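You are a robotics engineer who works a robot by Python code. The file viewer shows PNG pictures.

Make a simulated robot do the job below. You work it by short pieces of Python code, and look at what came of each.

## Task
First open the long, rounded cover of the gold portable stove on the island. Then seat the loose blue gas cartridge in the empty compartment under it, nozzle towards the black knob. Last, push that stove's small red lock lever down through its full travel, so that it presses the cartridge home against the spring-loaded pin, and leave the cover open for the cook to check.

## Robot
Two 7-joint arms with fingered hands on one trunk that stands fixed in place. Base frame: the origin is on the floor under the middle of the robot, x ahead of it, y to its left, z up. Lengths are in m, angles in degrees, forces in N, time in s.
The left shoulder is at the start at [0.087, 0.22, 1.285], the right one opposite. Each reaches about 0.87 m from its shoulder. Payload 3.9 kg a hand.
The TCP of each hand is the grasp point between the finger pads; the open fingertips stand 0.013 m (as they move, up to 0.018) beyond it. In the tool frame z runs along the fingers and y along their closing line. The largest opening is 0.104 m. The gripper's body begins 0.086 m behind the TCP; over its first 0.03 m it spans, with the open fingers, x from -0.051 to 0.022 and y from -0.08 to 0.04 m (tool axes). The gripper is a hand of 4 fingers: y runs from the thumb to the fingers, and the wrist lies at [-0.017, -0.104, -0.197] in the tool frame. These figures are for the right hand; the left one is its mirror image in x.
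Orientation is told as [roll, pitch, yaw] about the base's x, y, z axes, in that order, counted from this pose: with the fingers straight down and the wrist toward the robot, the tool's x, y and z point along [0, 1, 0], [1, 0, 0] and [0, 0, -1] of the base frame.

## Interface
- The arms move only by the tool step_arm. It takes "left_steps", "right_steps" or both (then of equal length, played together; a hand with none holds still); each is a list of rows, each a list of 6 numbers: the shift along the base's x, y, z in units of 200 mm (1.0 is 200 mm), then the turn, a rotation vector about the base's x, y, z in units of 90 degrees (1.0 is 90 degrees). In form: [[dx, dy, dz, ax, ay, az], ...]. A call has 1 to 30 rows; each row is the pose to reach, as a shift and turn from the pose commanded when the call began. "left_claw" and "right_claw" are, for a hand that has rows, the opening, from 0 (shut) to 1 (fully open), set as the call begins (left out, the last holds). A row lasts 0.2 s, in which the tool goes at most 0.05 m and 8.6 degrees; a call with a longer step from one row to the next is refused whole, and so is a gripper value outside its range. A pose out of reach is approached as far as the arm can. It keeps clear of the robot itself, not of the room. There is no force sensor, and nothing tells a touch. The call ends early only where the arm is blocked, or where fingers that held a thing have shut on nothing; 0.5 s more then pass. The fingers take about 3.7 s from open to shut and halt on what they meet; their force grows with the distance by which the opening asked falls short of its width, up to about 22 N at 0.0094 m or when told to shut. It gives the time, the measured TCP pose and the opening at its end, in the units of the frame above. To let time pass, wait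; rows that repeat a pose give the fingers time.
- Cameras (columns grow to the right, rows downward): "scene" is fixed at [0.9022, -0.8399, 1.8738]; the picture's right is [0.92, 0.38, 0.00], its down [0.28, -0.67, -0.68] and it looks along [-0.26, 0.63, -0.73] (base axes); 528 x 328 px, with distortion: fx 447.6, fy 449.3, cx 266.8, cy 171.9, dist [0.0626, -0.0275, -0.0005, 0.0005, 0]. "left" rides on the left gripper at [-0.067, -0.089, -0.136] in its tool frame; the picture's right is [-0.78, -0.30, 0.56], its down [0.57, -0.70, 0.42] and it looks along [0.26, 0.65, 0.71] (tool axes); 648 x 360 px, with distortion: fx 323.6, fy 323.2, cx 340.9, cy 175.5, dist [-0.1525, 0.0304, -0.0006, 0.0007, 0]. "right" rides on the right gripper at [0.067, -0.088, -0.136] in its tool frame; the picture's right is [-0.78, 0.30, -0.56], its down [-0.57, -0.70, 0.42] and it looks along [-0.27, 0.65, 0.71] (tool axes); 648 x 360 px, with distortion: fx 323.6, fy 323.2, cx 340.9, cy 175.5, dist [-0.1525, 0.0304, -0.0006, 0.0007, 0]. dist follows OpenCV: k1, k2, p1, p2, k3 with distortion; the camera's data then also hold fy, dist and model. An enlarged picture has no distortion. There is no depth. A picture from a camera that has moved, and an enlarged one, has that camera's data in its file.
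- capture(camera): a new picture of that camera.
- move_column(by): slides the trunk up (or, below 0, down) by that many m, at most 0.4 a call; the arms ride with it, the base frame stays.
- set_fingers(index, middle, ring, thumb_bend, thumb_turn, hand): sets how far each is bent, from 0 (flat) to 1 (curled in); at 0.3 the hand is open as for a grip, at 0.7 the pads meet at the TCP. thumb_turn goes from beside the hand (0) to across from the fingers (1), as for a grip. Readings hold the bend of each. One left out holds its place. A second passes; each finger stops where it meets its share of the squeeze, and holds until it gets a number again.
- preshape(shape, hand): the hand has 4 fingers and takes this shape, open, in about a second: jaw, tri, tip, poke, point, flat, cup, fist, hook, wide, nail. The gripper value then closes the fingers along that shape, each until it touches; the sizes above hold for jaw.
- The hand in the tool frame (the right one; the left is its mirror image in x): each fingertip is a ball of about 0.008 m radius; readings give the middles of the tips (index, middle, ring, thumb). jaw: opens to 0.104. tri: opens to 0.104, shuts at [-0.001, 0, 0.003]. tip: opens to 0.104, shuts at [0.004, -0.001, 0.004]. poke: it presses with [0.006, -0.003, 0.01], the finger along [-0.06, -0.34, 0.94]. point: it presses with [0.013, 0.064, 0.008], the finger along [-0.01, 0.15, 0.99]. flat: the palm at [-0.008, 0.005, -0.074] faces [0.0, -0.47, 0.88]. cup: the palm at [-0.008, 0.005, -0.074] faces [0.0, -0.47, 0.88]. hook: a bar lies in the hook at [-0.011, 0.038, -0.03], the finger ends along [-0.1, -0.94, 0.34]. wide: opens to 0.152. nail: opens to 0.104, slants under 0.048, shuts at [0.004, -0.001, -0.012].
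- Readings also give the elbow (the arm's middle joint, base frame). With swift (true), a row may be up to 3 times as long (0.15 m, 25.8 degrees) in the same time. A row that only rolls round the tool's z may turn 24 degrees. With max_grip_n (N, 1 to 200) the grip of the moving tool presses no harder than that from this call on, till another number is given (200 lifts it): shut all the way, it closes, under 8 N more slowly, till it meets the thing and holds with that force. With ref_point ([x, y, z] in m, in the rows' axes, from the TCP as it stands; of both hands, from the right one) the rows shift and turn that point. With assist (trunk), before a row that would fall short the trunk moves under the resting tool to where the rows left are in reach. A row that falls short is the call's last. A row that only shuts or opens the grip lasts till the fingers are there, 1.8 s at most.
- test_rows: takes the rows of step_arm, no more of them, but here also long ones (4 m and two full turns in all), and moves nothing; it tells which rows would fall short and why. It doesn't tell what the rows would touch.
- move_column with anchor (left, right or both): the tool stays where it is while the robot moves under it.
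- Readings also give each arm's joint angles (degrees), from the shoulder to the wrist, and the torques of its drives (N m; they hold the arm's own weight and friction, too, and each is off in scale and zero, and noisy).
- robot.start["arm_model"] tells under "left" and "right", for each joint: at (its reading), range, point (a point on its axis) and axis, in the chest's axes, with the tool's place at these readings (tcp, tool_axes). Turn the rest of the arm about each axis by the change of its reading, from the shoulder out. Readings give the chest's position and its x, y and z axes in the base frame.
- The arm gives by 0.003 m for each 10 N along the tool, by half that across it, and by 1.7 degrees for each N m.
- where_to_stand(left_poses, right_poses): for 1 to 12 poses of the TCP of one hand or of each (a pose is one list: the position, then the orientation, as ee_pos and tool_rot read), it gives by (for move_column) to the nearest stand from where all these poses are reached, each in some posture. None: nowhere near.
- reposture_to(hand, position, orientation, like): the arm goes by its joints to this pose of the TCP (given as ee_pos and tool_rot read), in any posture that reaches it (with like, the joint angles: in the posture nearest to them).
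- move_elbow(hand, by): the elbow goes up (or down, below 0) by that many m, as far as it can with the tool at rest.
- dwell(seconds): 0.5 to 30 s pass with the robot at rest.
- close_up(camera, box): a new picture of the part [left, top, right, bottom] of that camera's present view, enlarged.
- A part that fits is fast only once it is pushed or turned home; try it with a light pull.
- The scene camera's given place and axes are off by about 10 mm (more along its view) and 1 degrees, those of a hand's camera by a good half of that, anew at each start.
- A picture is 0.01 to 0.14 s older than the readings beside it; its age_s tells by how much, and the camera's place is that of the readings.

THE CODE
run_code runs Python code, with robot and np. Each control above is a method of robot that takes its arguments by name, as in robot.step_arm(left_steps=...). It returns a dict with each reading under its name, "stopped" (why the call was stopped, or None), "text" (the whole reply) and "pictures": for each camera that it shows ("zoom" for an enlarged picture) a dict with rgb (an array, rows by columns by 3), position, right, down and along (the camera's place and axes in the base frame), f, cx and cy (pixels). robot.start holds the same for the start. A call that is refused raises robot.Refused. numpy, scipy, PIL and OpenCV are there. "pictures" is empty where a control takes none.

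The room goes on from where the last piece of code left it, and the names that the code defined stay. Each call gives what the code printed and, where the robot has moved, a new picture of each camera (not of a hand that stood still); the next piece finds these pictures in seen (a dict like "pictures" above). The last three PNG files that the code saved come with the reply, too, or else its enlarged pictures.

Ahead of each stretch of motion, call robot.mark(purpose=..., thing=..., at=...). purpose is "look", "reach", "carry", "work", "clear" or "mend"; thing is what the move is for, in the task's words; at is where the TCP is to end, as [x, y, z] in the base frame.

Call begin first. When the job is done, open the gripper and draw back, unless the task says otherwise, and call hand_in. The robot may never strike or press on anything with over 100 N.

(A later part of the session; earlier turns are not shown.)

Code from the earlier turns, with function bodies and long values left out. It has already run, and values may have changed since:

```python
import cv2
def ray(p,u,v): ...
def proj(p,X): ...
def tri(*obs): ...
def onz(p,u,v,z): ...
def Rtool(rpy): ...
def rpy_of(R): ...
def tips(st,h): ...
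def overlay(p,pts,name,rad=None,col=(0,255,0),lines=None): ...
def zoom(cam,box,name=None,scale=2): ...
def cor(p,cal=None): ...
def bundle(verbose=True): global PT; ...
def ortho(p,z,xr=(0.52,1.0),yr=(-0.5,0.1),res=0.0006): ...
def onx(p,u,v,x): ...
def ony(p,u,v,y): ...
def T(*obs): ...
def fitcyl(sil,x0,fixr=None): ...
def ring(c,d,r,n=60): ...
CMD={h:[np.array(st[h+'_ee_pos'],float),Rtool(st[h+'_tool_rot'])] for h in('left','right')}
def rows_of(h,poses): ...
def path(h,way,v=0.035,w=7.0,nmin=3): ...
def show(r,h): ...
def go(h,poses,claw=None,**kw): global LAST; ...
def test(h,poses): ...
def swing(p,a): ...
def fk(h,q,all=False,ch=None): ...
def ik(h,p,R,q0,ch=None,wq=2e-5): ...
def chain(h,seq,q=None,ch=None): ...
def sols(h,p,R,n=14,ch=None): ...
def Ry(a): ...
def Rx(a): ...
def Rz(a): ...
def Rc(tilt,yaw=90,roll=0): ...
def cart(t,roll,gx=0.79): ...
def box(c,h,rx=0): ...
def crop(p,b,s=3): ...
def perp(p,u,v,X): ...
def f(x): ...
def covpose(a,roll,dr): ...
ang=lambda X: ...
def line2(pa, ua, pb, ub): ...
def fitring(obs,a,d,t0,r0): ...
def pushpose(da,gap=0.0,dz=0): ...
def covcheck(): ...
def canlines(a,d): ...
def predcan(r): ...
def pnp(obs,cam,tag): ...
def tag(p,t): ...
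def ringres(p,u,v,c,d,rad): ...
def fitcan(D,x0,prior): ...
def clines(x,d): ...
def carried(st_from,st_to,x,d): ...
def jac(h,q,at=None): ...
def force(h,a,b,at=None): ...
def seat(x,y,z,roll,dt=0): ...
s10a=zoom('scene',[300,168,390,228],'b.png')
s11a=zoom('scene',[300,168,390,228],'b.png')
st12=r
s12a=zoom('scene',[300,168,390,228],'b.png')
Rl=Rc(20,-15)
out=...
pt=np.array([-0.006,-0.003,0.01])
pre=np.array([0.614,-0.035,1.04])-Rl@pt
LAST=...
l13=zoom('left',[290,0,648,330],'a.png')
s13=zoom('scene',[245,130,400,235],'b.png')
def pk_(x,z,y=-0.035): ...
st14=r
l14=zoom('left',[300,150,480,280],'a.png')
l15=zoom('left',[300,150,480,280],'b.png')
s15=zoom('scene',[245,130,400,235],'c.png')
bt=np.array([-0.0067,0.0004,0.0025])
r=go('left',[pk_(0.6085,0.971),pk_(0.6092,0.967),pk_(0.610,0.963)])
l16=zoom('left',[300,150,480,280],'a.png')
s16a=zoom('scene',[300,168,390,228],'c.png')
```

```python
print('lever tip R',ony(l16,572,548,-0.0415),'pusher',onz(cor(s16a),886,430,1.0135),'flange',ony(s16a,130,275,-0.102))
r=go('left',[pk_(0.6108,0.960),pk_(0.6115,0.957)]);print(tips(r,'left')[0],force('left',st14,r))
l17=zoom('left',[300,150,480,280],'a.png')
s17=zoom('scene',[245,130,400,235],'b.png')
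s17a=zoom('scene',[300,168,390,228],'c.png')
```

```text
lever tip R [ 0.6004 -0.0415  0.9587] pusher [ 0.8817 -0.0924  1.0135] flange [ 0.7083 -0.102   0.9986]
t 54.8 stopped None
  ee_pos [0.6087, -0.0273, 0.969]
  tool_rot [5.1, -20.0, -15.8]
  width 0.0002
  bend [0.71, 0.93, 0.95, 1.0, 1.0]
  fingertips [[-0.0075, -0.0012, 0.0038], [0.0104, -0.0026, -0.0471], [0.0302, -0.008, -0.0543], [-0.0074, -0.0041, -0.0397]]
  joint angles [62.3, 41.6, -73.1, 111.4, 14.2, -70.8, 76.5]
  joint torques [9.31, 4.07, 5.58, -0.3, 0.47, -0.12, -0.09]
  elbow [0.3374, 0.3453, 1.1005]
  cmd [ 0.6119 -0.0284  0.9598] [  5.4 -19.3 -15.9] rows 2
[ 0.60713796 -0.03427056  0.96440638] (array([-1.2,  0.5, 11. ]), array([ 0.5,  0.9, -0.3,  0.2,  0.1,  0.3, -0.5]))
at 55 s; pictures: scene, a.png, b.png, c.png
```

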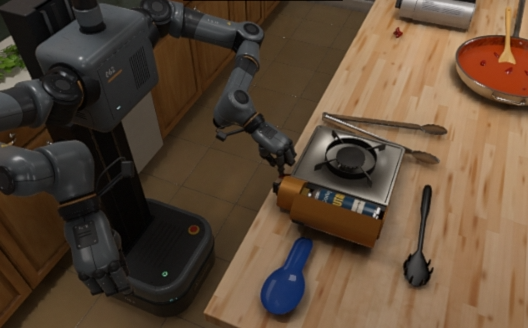

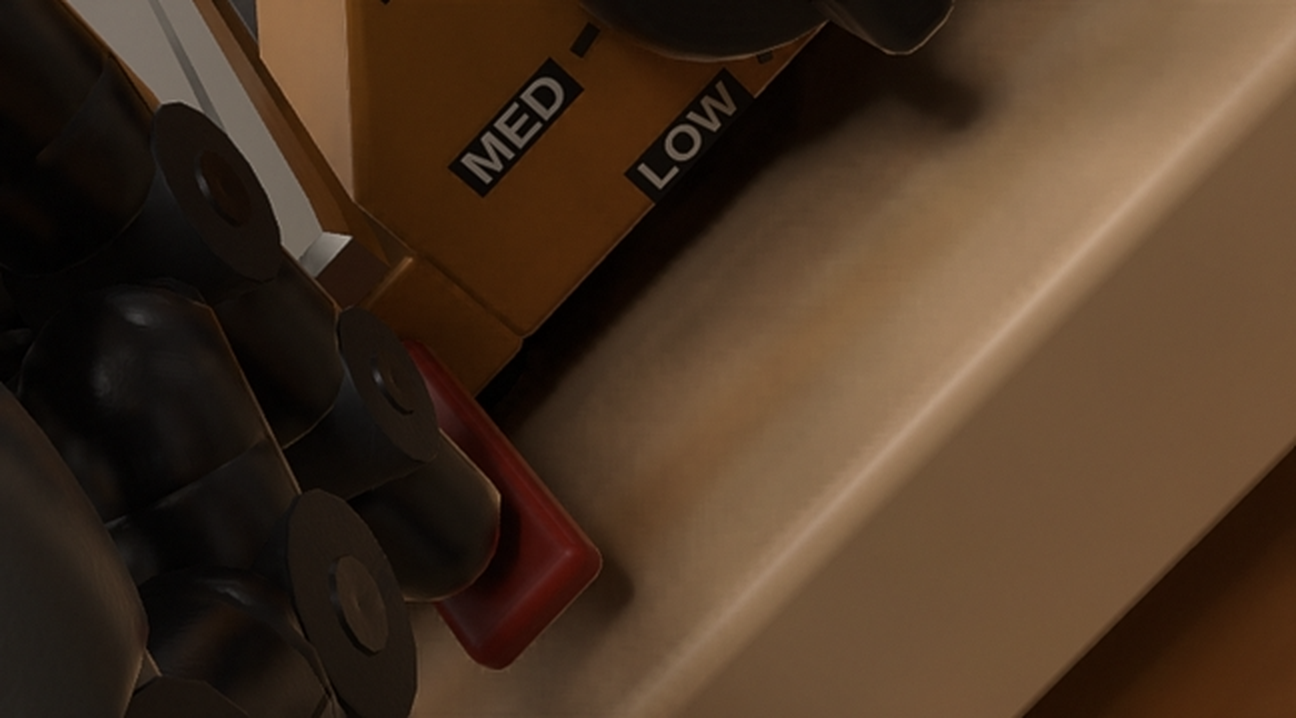

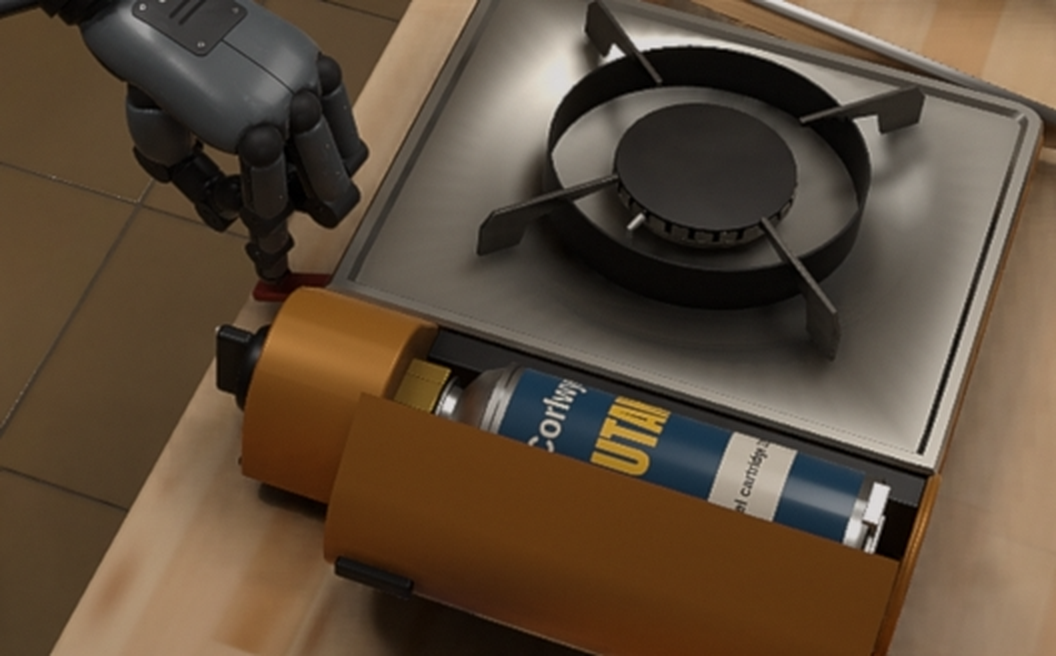

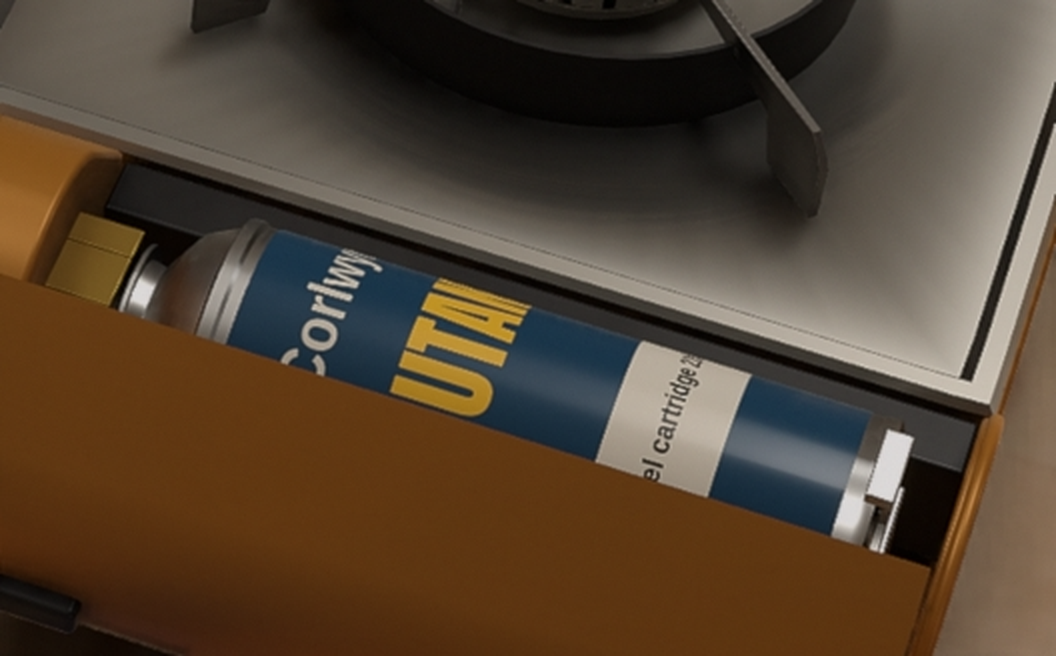

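```python
s18a=zoom('scene',[292,172,332,198],'a.png')
s18b=zoom('scene',[352,192,392,218],'b.png')
l18=zoom('left',[265,35,385,135],'c.png')
print('tab before/after',onz(cor(s10a),938,447,1.0135),onz(cor(s17a),886,430,1.0135))
print('band edge before/after',onz(cor(s12a),776,385,0.998),onz(cor(s17a),751,375,0.998))
for nm,p,uv in(('held',s11a,[(671,347),(783,380)]),('released',s12a,[(665,352),(776,385)]),('now',s17a,[(275,231),(640,342),(751,375),(869,411)])):
    o=[]
    for u,v in uv:
        c,rr=ray(cor(p),u,v);n=np.array([-rr[2],rr[1]]);n/=np.linalg.norm(n);o.append(round((n@c[1:]-0.0324-n[1]*0.9785)/n[0],4))
    print(nm,'axis y',o)
# lever tip corner: before, middle, end
print(T((l14,562,513),(s13,260,246)),T((l15,540,512),(s15,251,266)),T((l17,569,550),(s17,254,293)))
```

```text
tab before/after [ 0.8935 -0.0927  1.0135] [ 0.8817 -0.0924  1.0135]
band edge before/after [ 0.8551 -0.0758  0.998 ] [ 0.8491 -0.0751  0.998 ]
held axis y [np.float64(-0.1), np.float64(-0.0997)]
released axis y [np.float64(-0.102), np.float64(-0.1018)]
now axis y [np.float64(-0.1014), np.float64(-0.1013), np.float64(-0.1011), np.float64(-0.1011)]
(array([ 0.6054, -0.0428,  0.9885]), [0.0008, 0.0008]) (array([ 0.6008, -0.0417,  0.9724]), [0.0004, 0.0004]) (array([ 0.6021, -0.0406,  0.9544]), [0.0004, 0.0004])
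at 55 s; pictures: a.png, b.png, c.png
```

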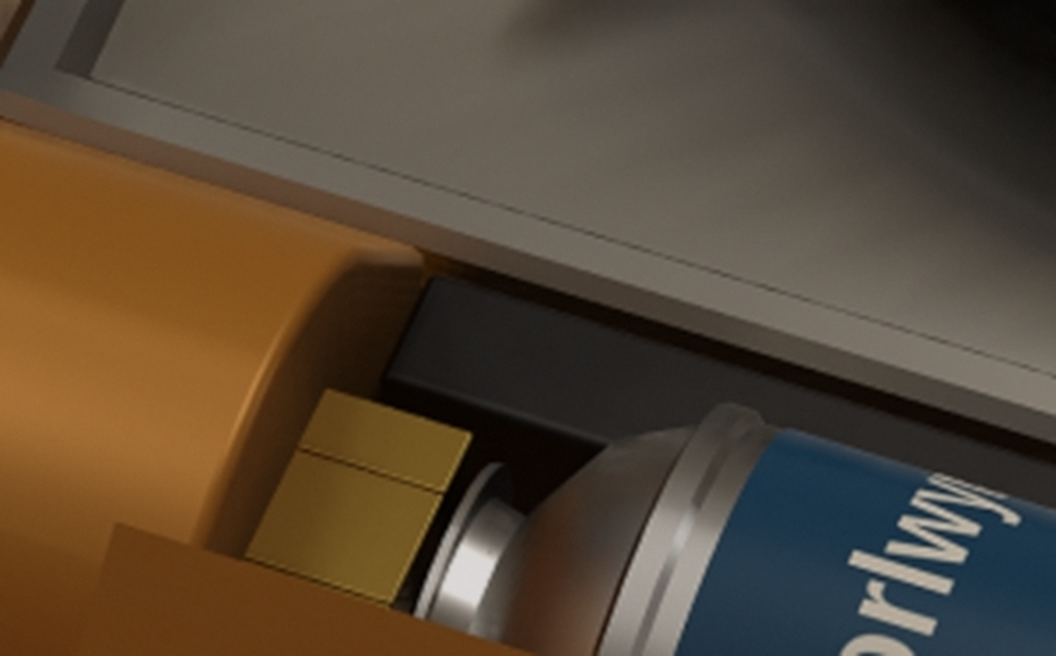

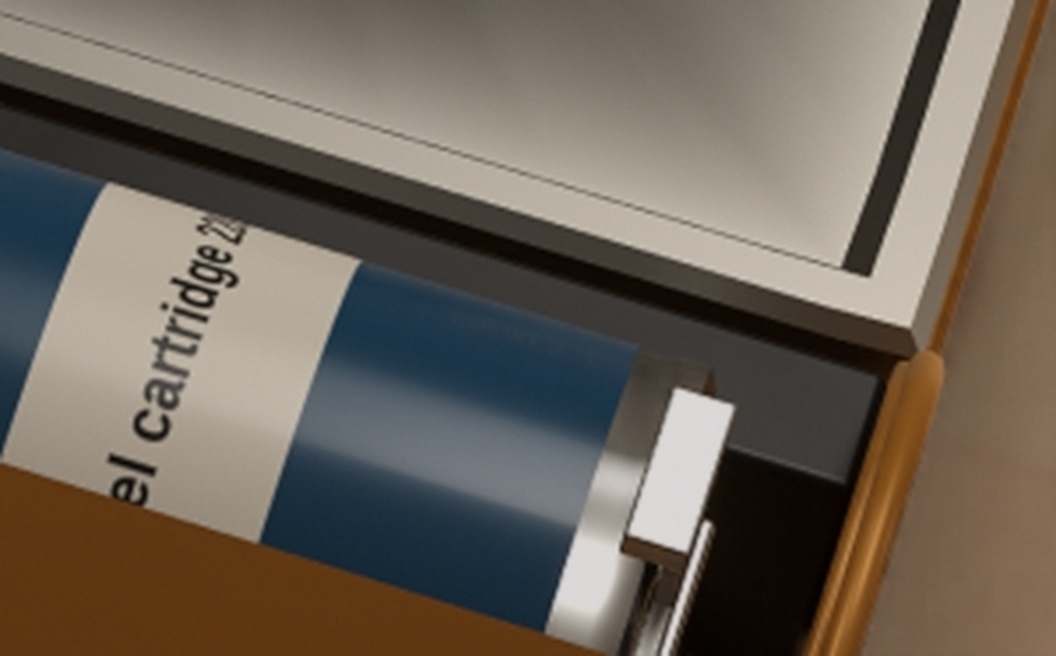

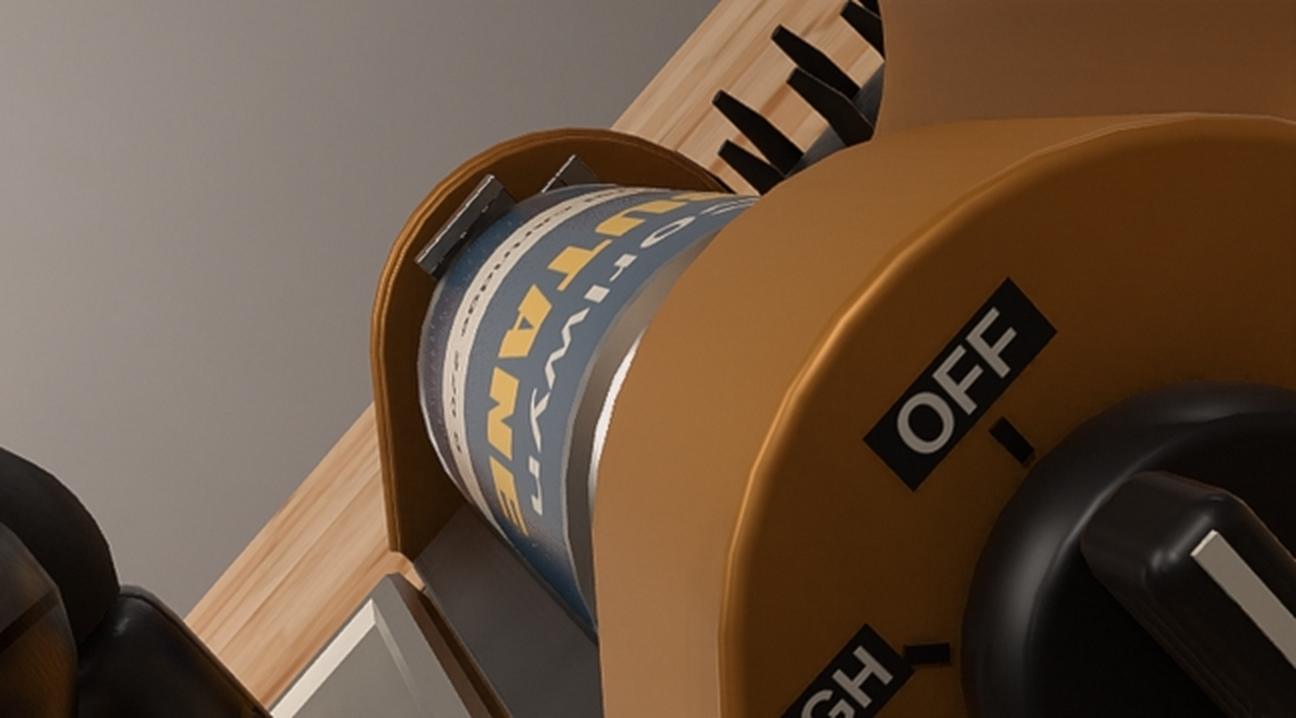

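```python
end=np.array([0.54,0.02,1.13])
robot.mark(purpose='clear',thing='red lock lever',at=end.tolist())
p_keep=CMD['left'];first=[pk_(0.609,0.966),pk_(0.606,0.978)]
CMD['left']=list(first[-1]);ps=path('left',[pk_(0.592,1.02),(end,Rc(12,-8))],v=0.03);CMD['left']=p_keep
r=go('left',first+ps)
s19=zoom('scene',[245,130,400,235],'a.png')
s19a=zoom('scene',[300,168,390,228],'b.png')
l19=zoom('left',[300,0,600,220],'c.png')
```

```text
t 57.0 stopped None
  ee_pos [0.5389, 0.0212, 1.1312]
  tool_rot [1.8, -12.1, -8.5]
  width 0.0002
  bend [0.71, 0.93, 0.95, 1.0, 1.0]
  fingertips [[-0.0061, -0.0005, 0.0031], [0.0104, -0.0026, -0.0471], [0.0302, -0.008, -0.0543], [-0.0067, -0.0032, -0.0398]]
  joint angles [72.7, 52.1, -52.2, 129.1, 47.0, -94.3, 74.3]
  joint torques [13.5, 3.82, 9.84, -1.15, -1.45, 0.18, 0.09]
  elbow [0.3353, 0.3764, 1.1765]
  cmd [0.54 0.02 1.13] [  1.7 -11.9  -8.2] rows 9
at 57 s; pictures: scene, left, a.png, b.png, c.png
```

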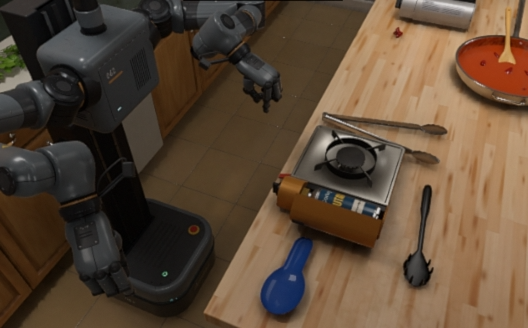

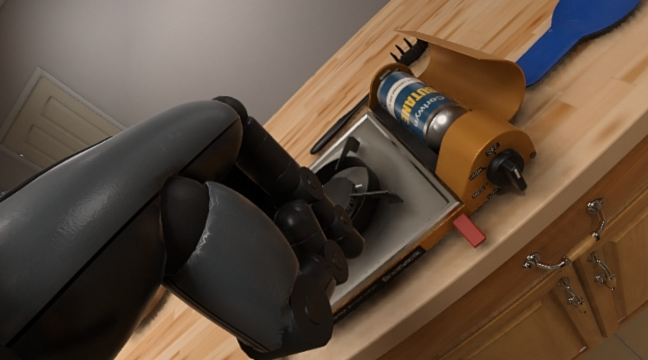

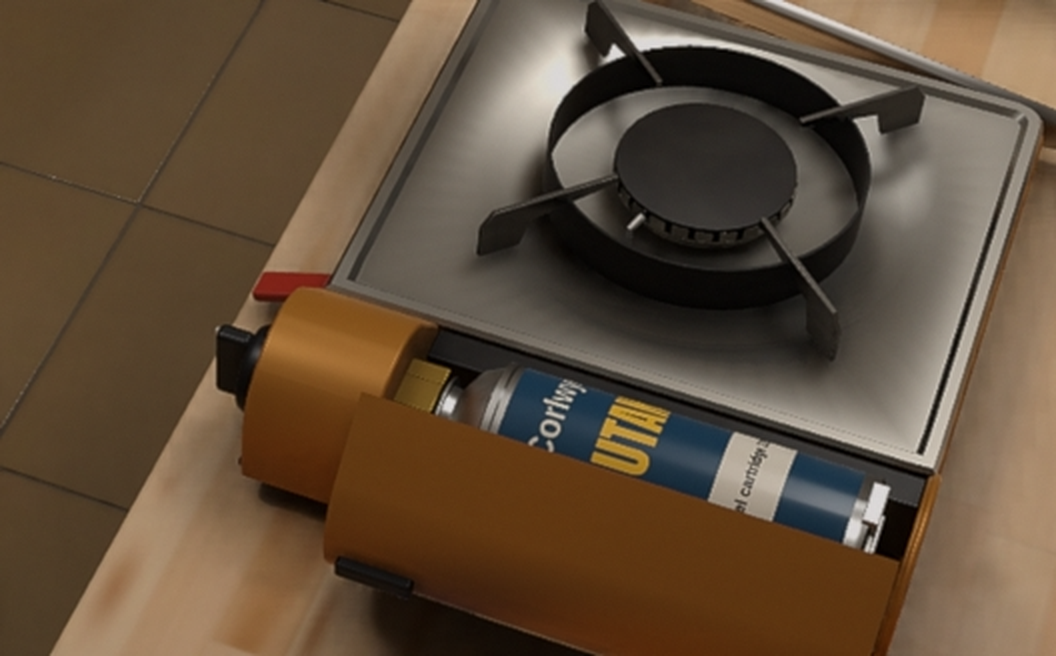

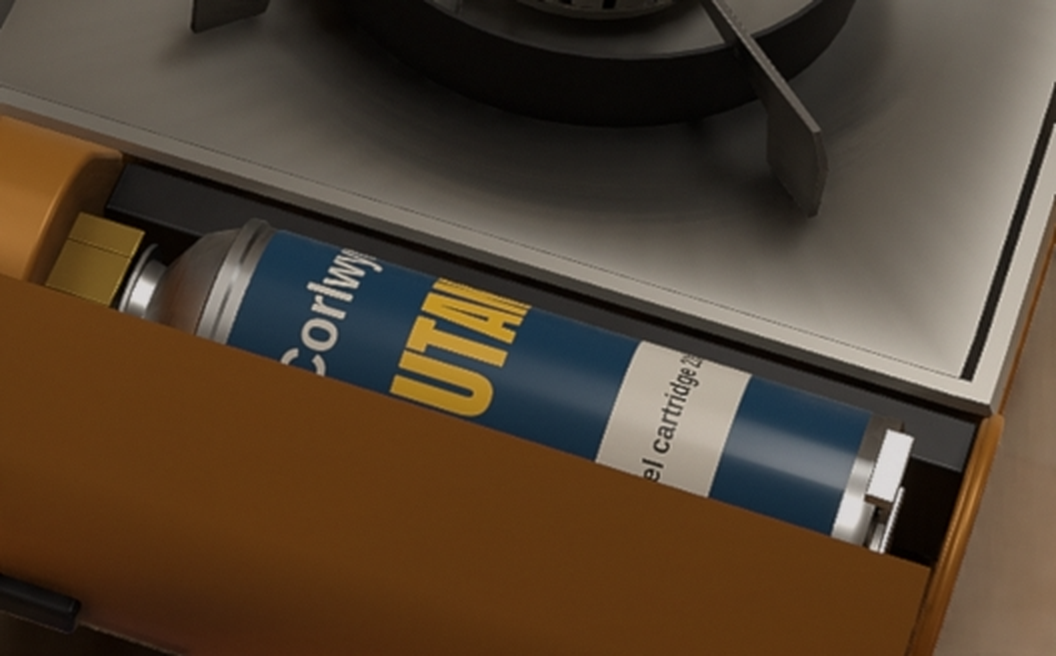

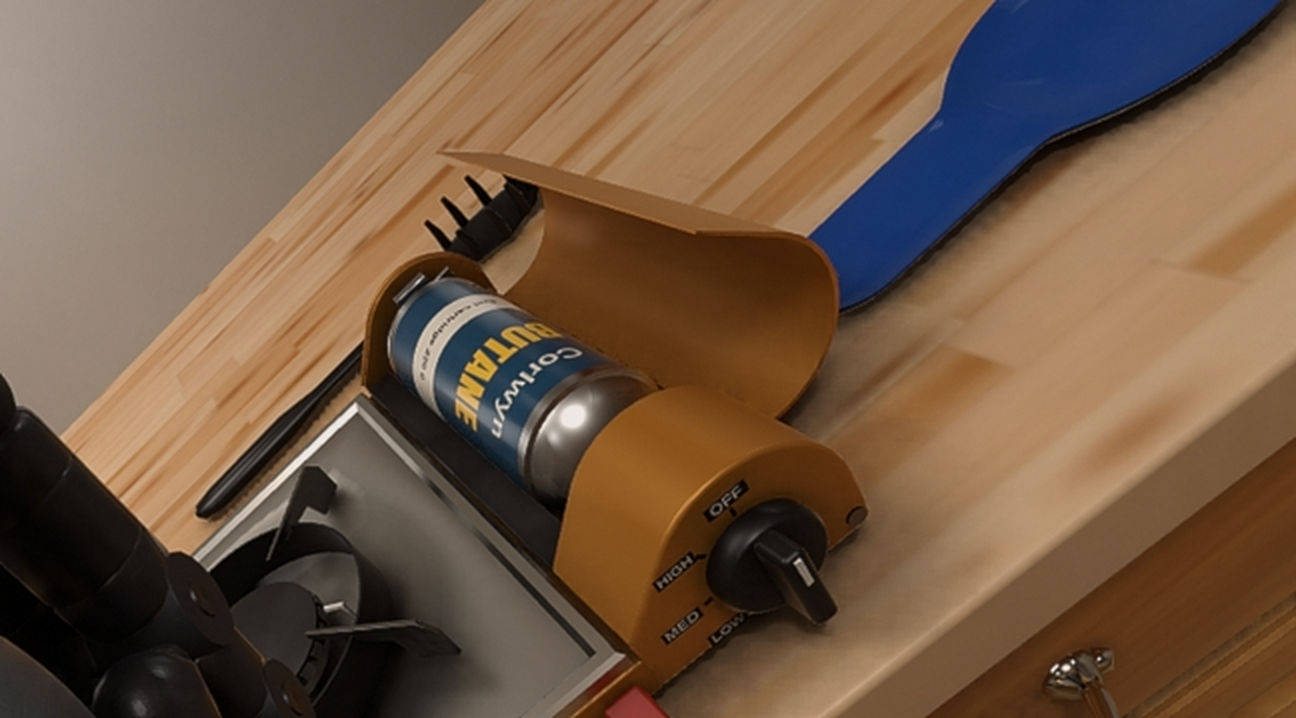

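```python
robot.mark(purpose='clear',thing='gold portable stove',at=end.tolist())
r=robot.preshape(shape='jaw',hand='left');r=robot.preshape(shape='jaw',hand='right');print(r['left_width'],r['right_width'],r['time_s'])
s20=zoom('scene',[245,130,400,235],'a.png')
G=lambda p,b:cv2.cvtColor(np.ascontiguousarray(p['rgb']),cv2.COLOR_RGB2GRAY)[b[1]:b[3],b[0]:b[2]].astype(np.float32)
for nm,b,ref in(('lever',(240,260,290,310),s19),('cartridge',(560,390,800,470),s17),('latch',(850,470,910,545),s17),('cover',(320,530,440,620),s13)):
    print(nm,np.round(cv2.phaseCorrelate(G(ref,b),G(s20,b))[0],2))
```

```text
0.1027 0.091 58.9
lever [-0.01 -0.02]
cartridge [0. 0.]
latch [0.03 0.46]
cover [-0.05 -0.05]
at 59 s; pictures: scene, right, left, a.png
```

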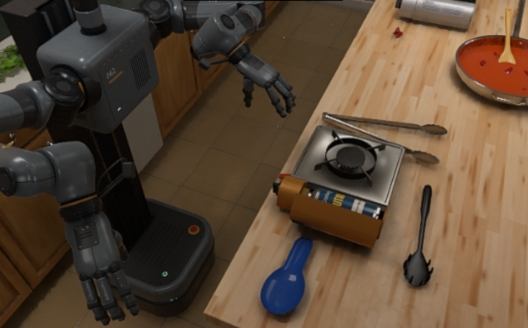

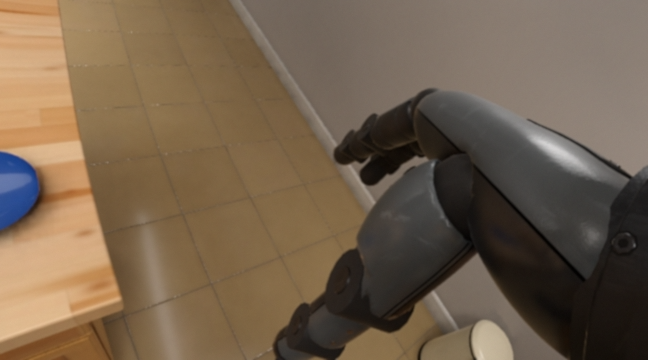

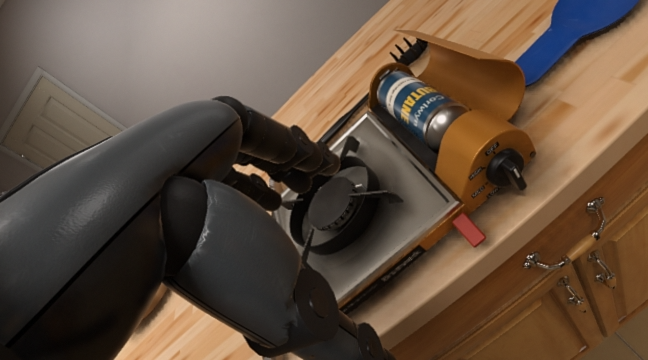

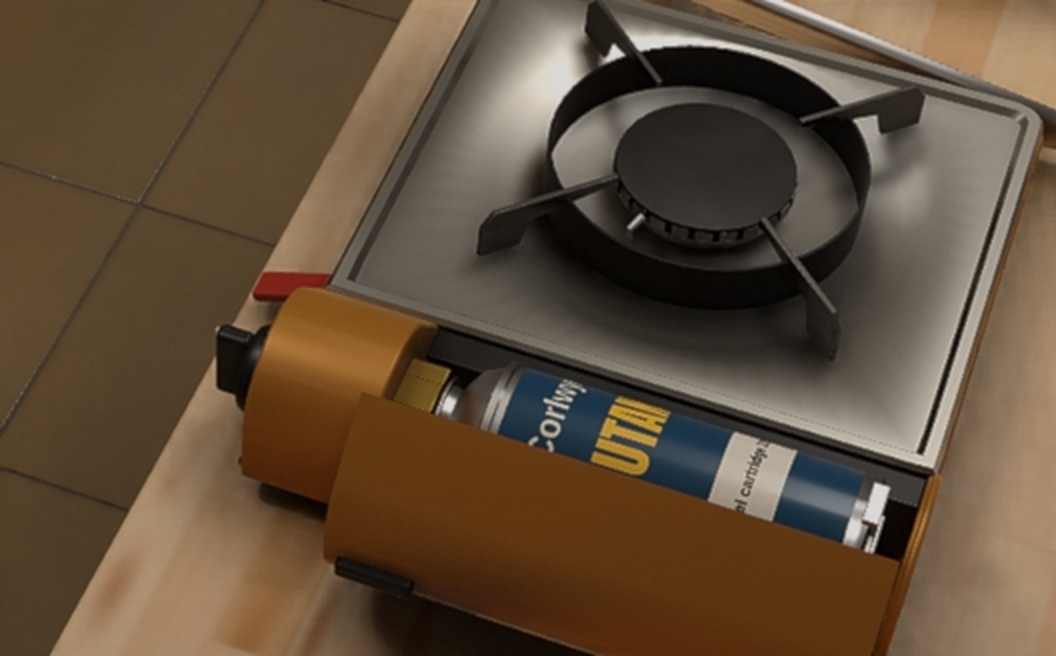

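Request:
hand_in()

```text
Handed in.
```

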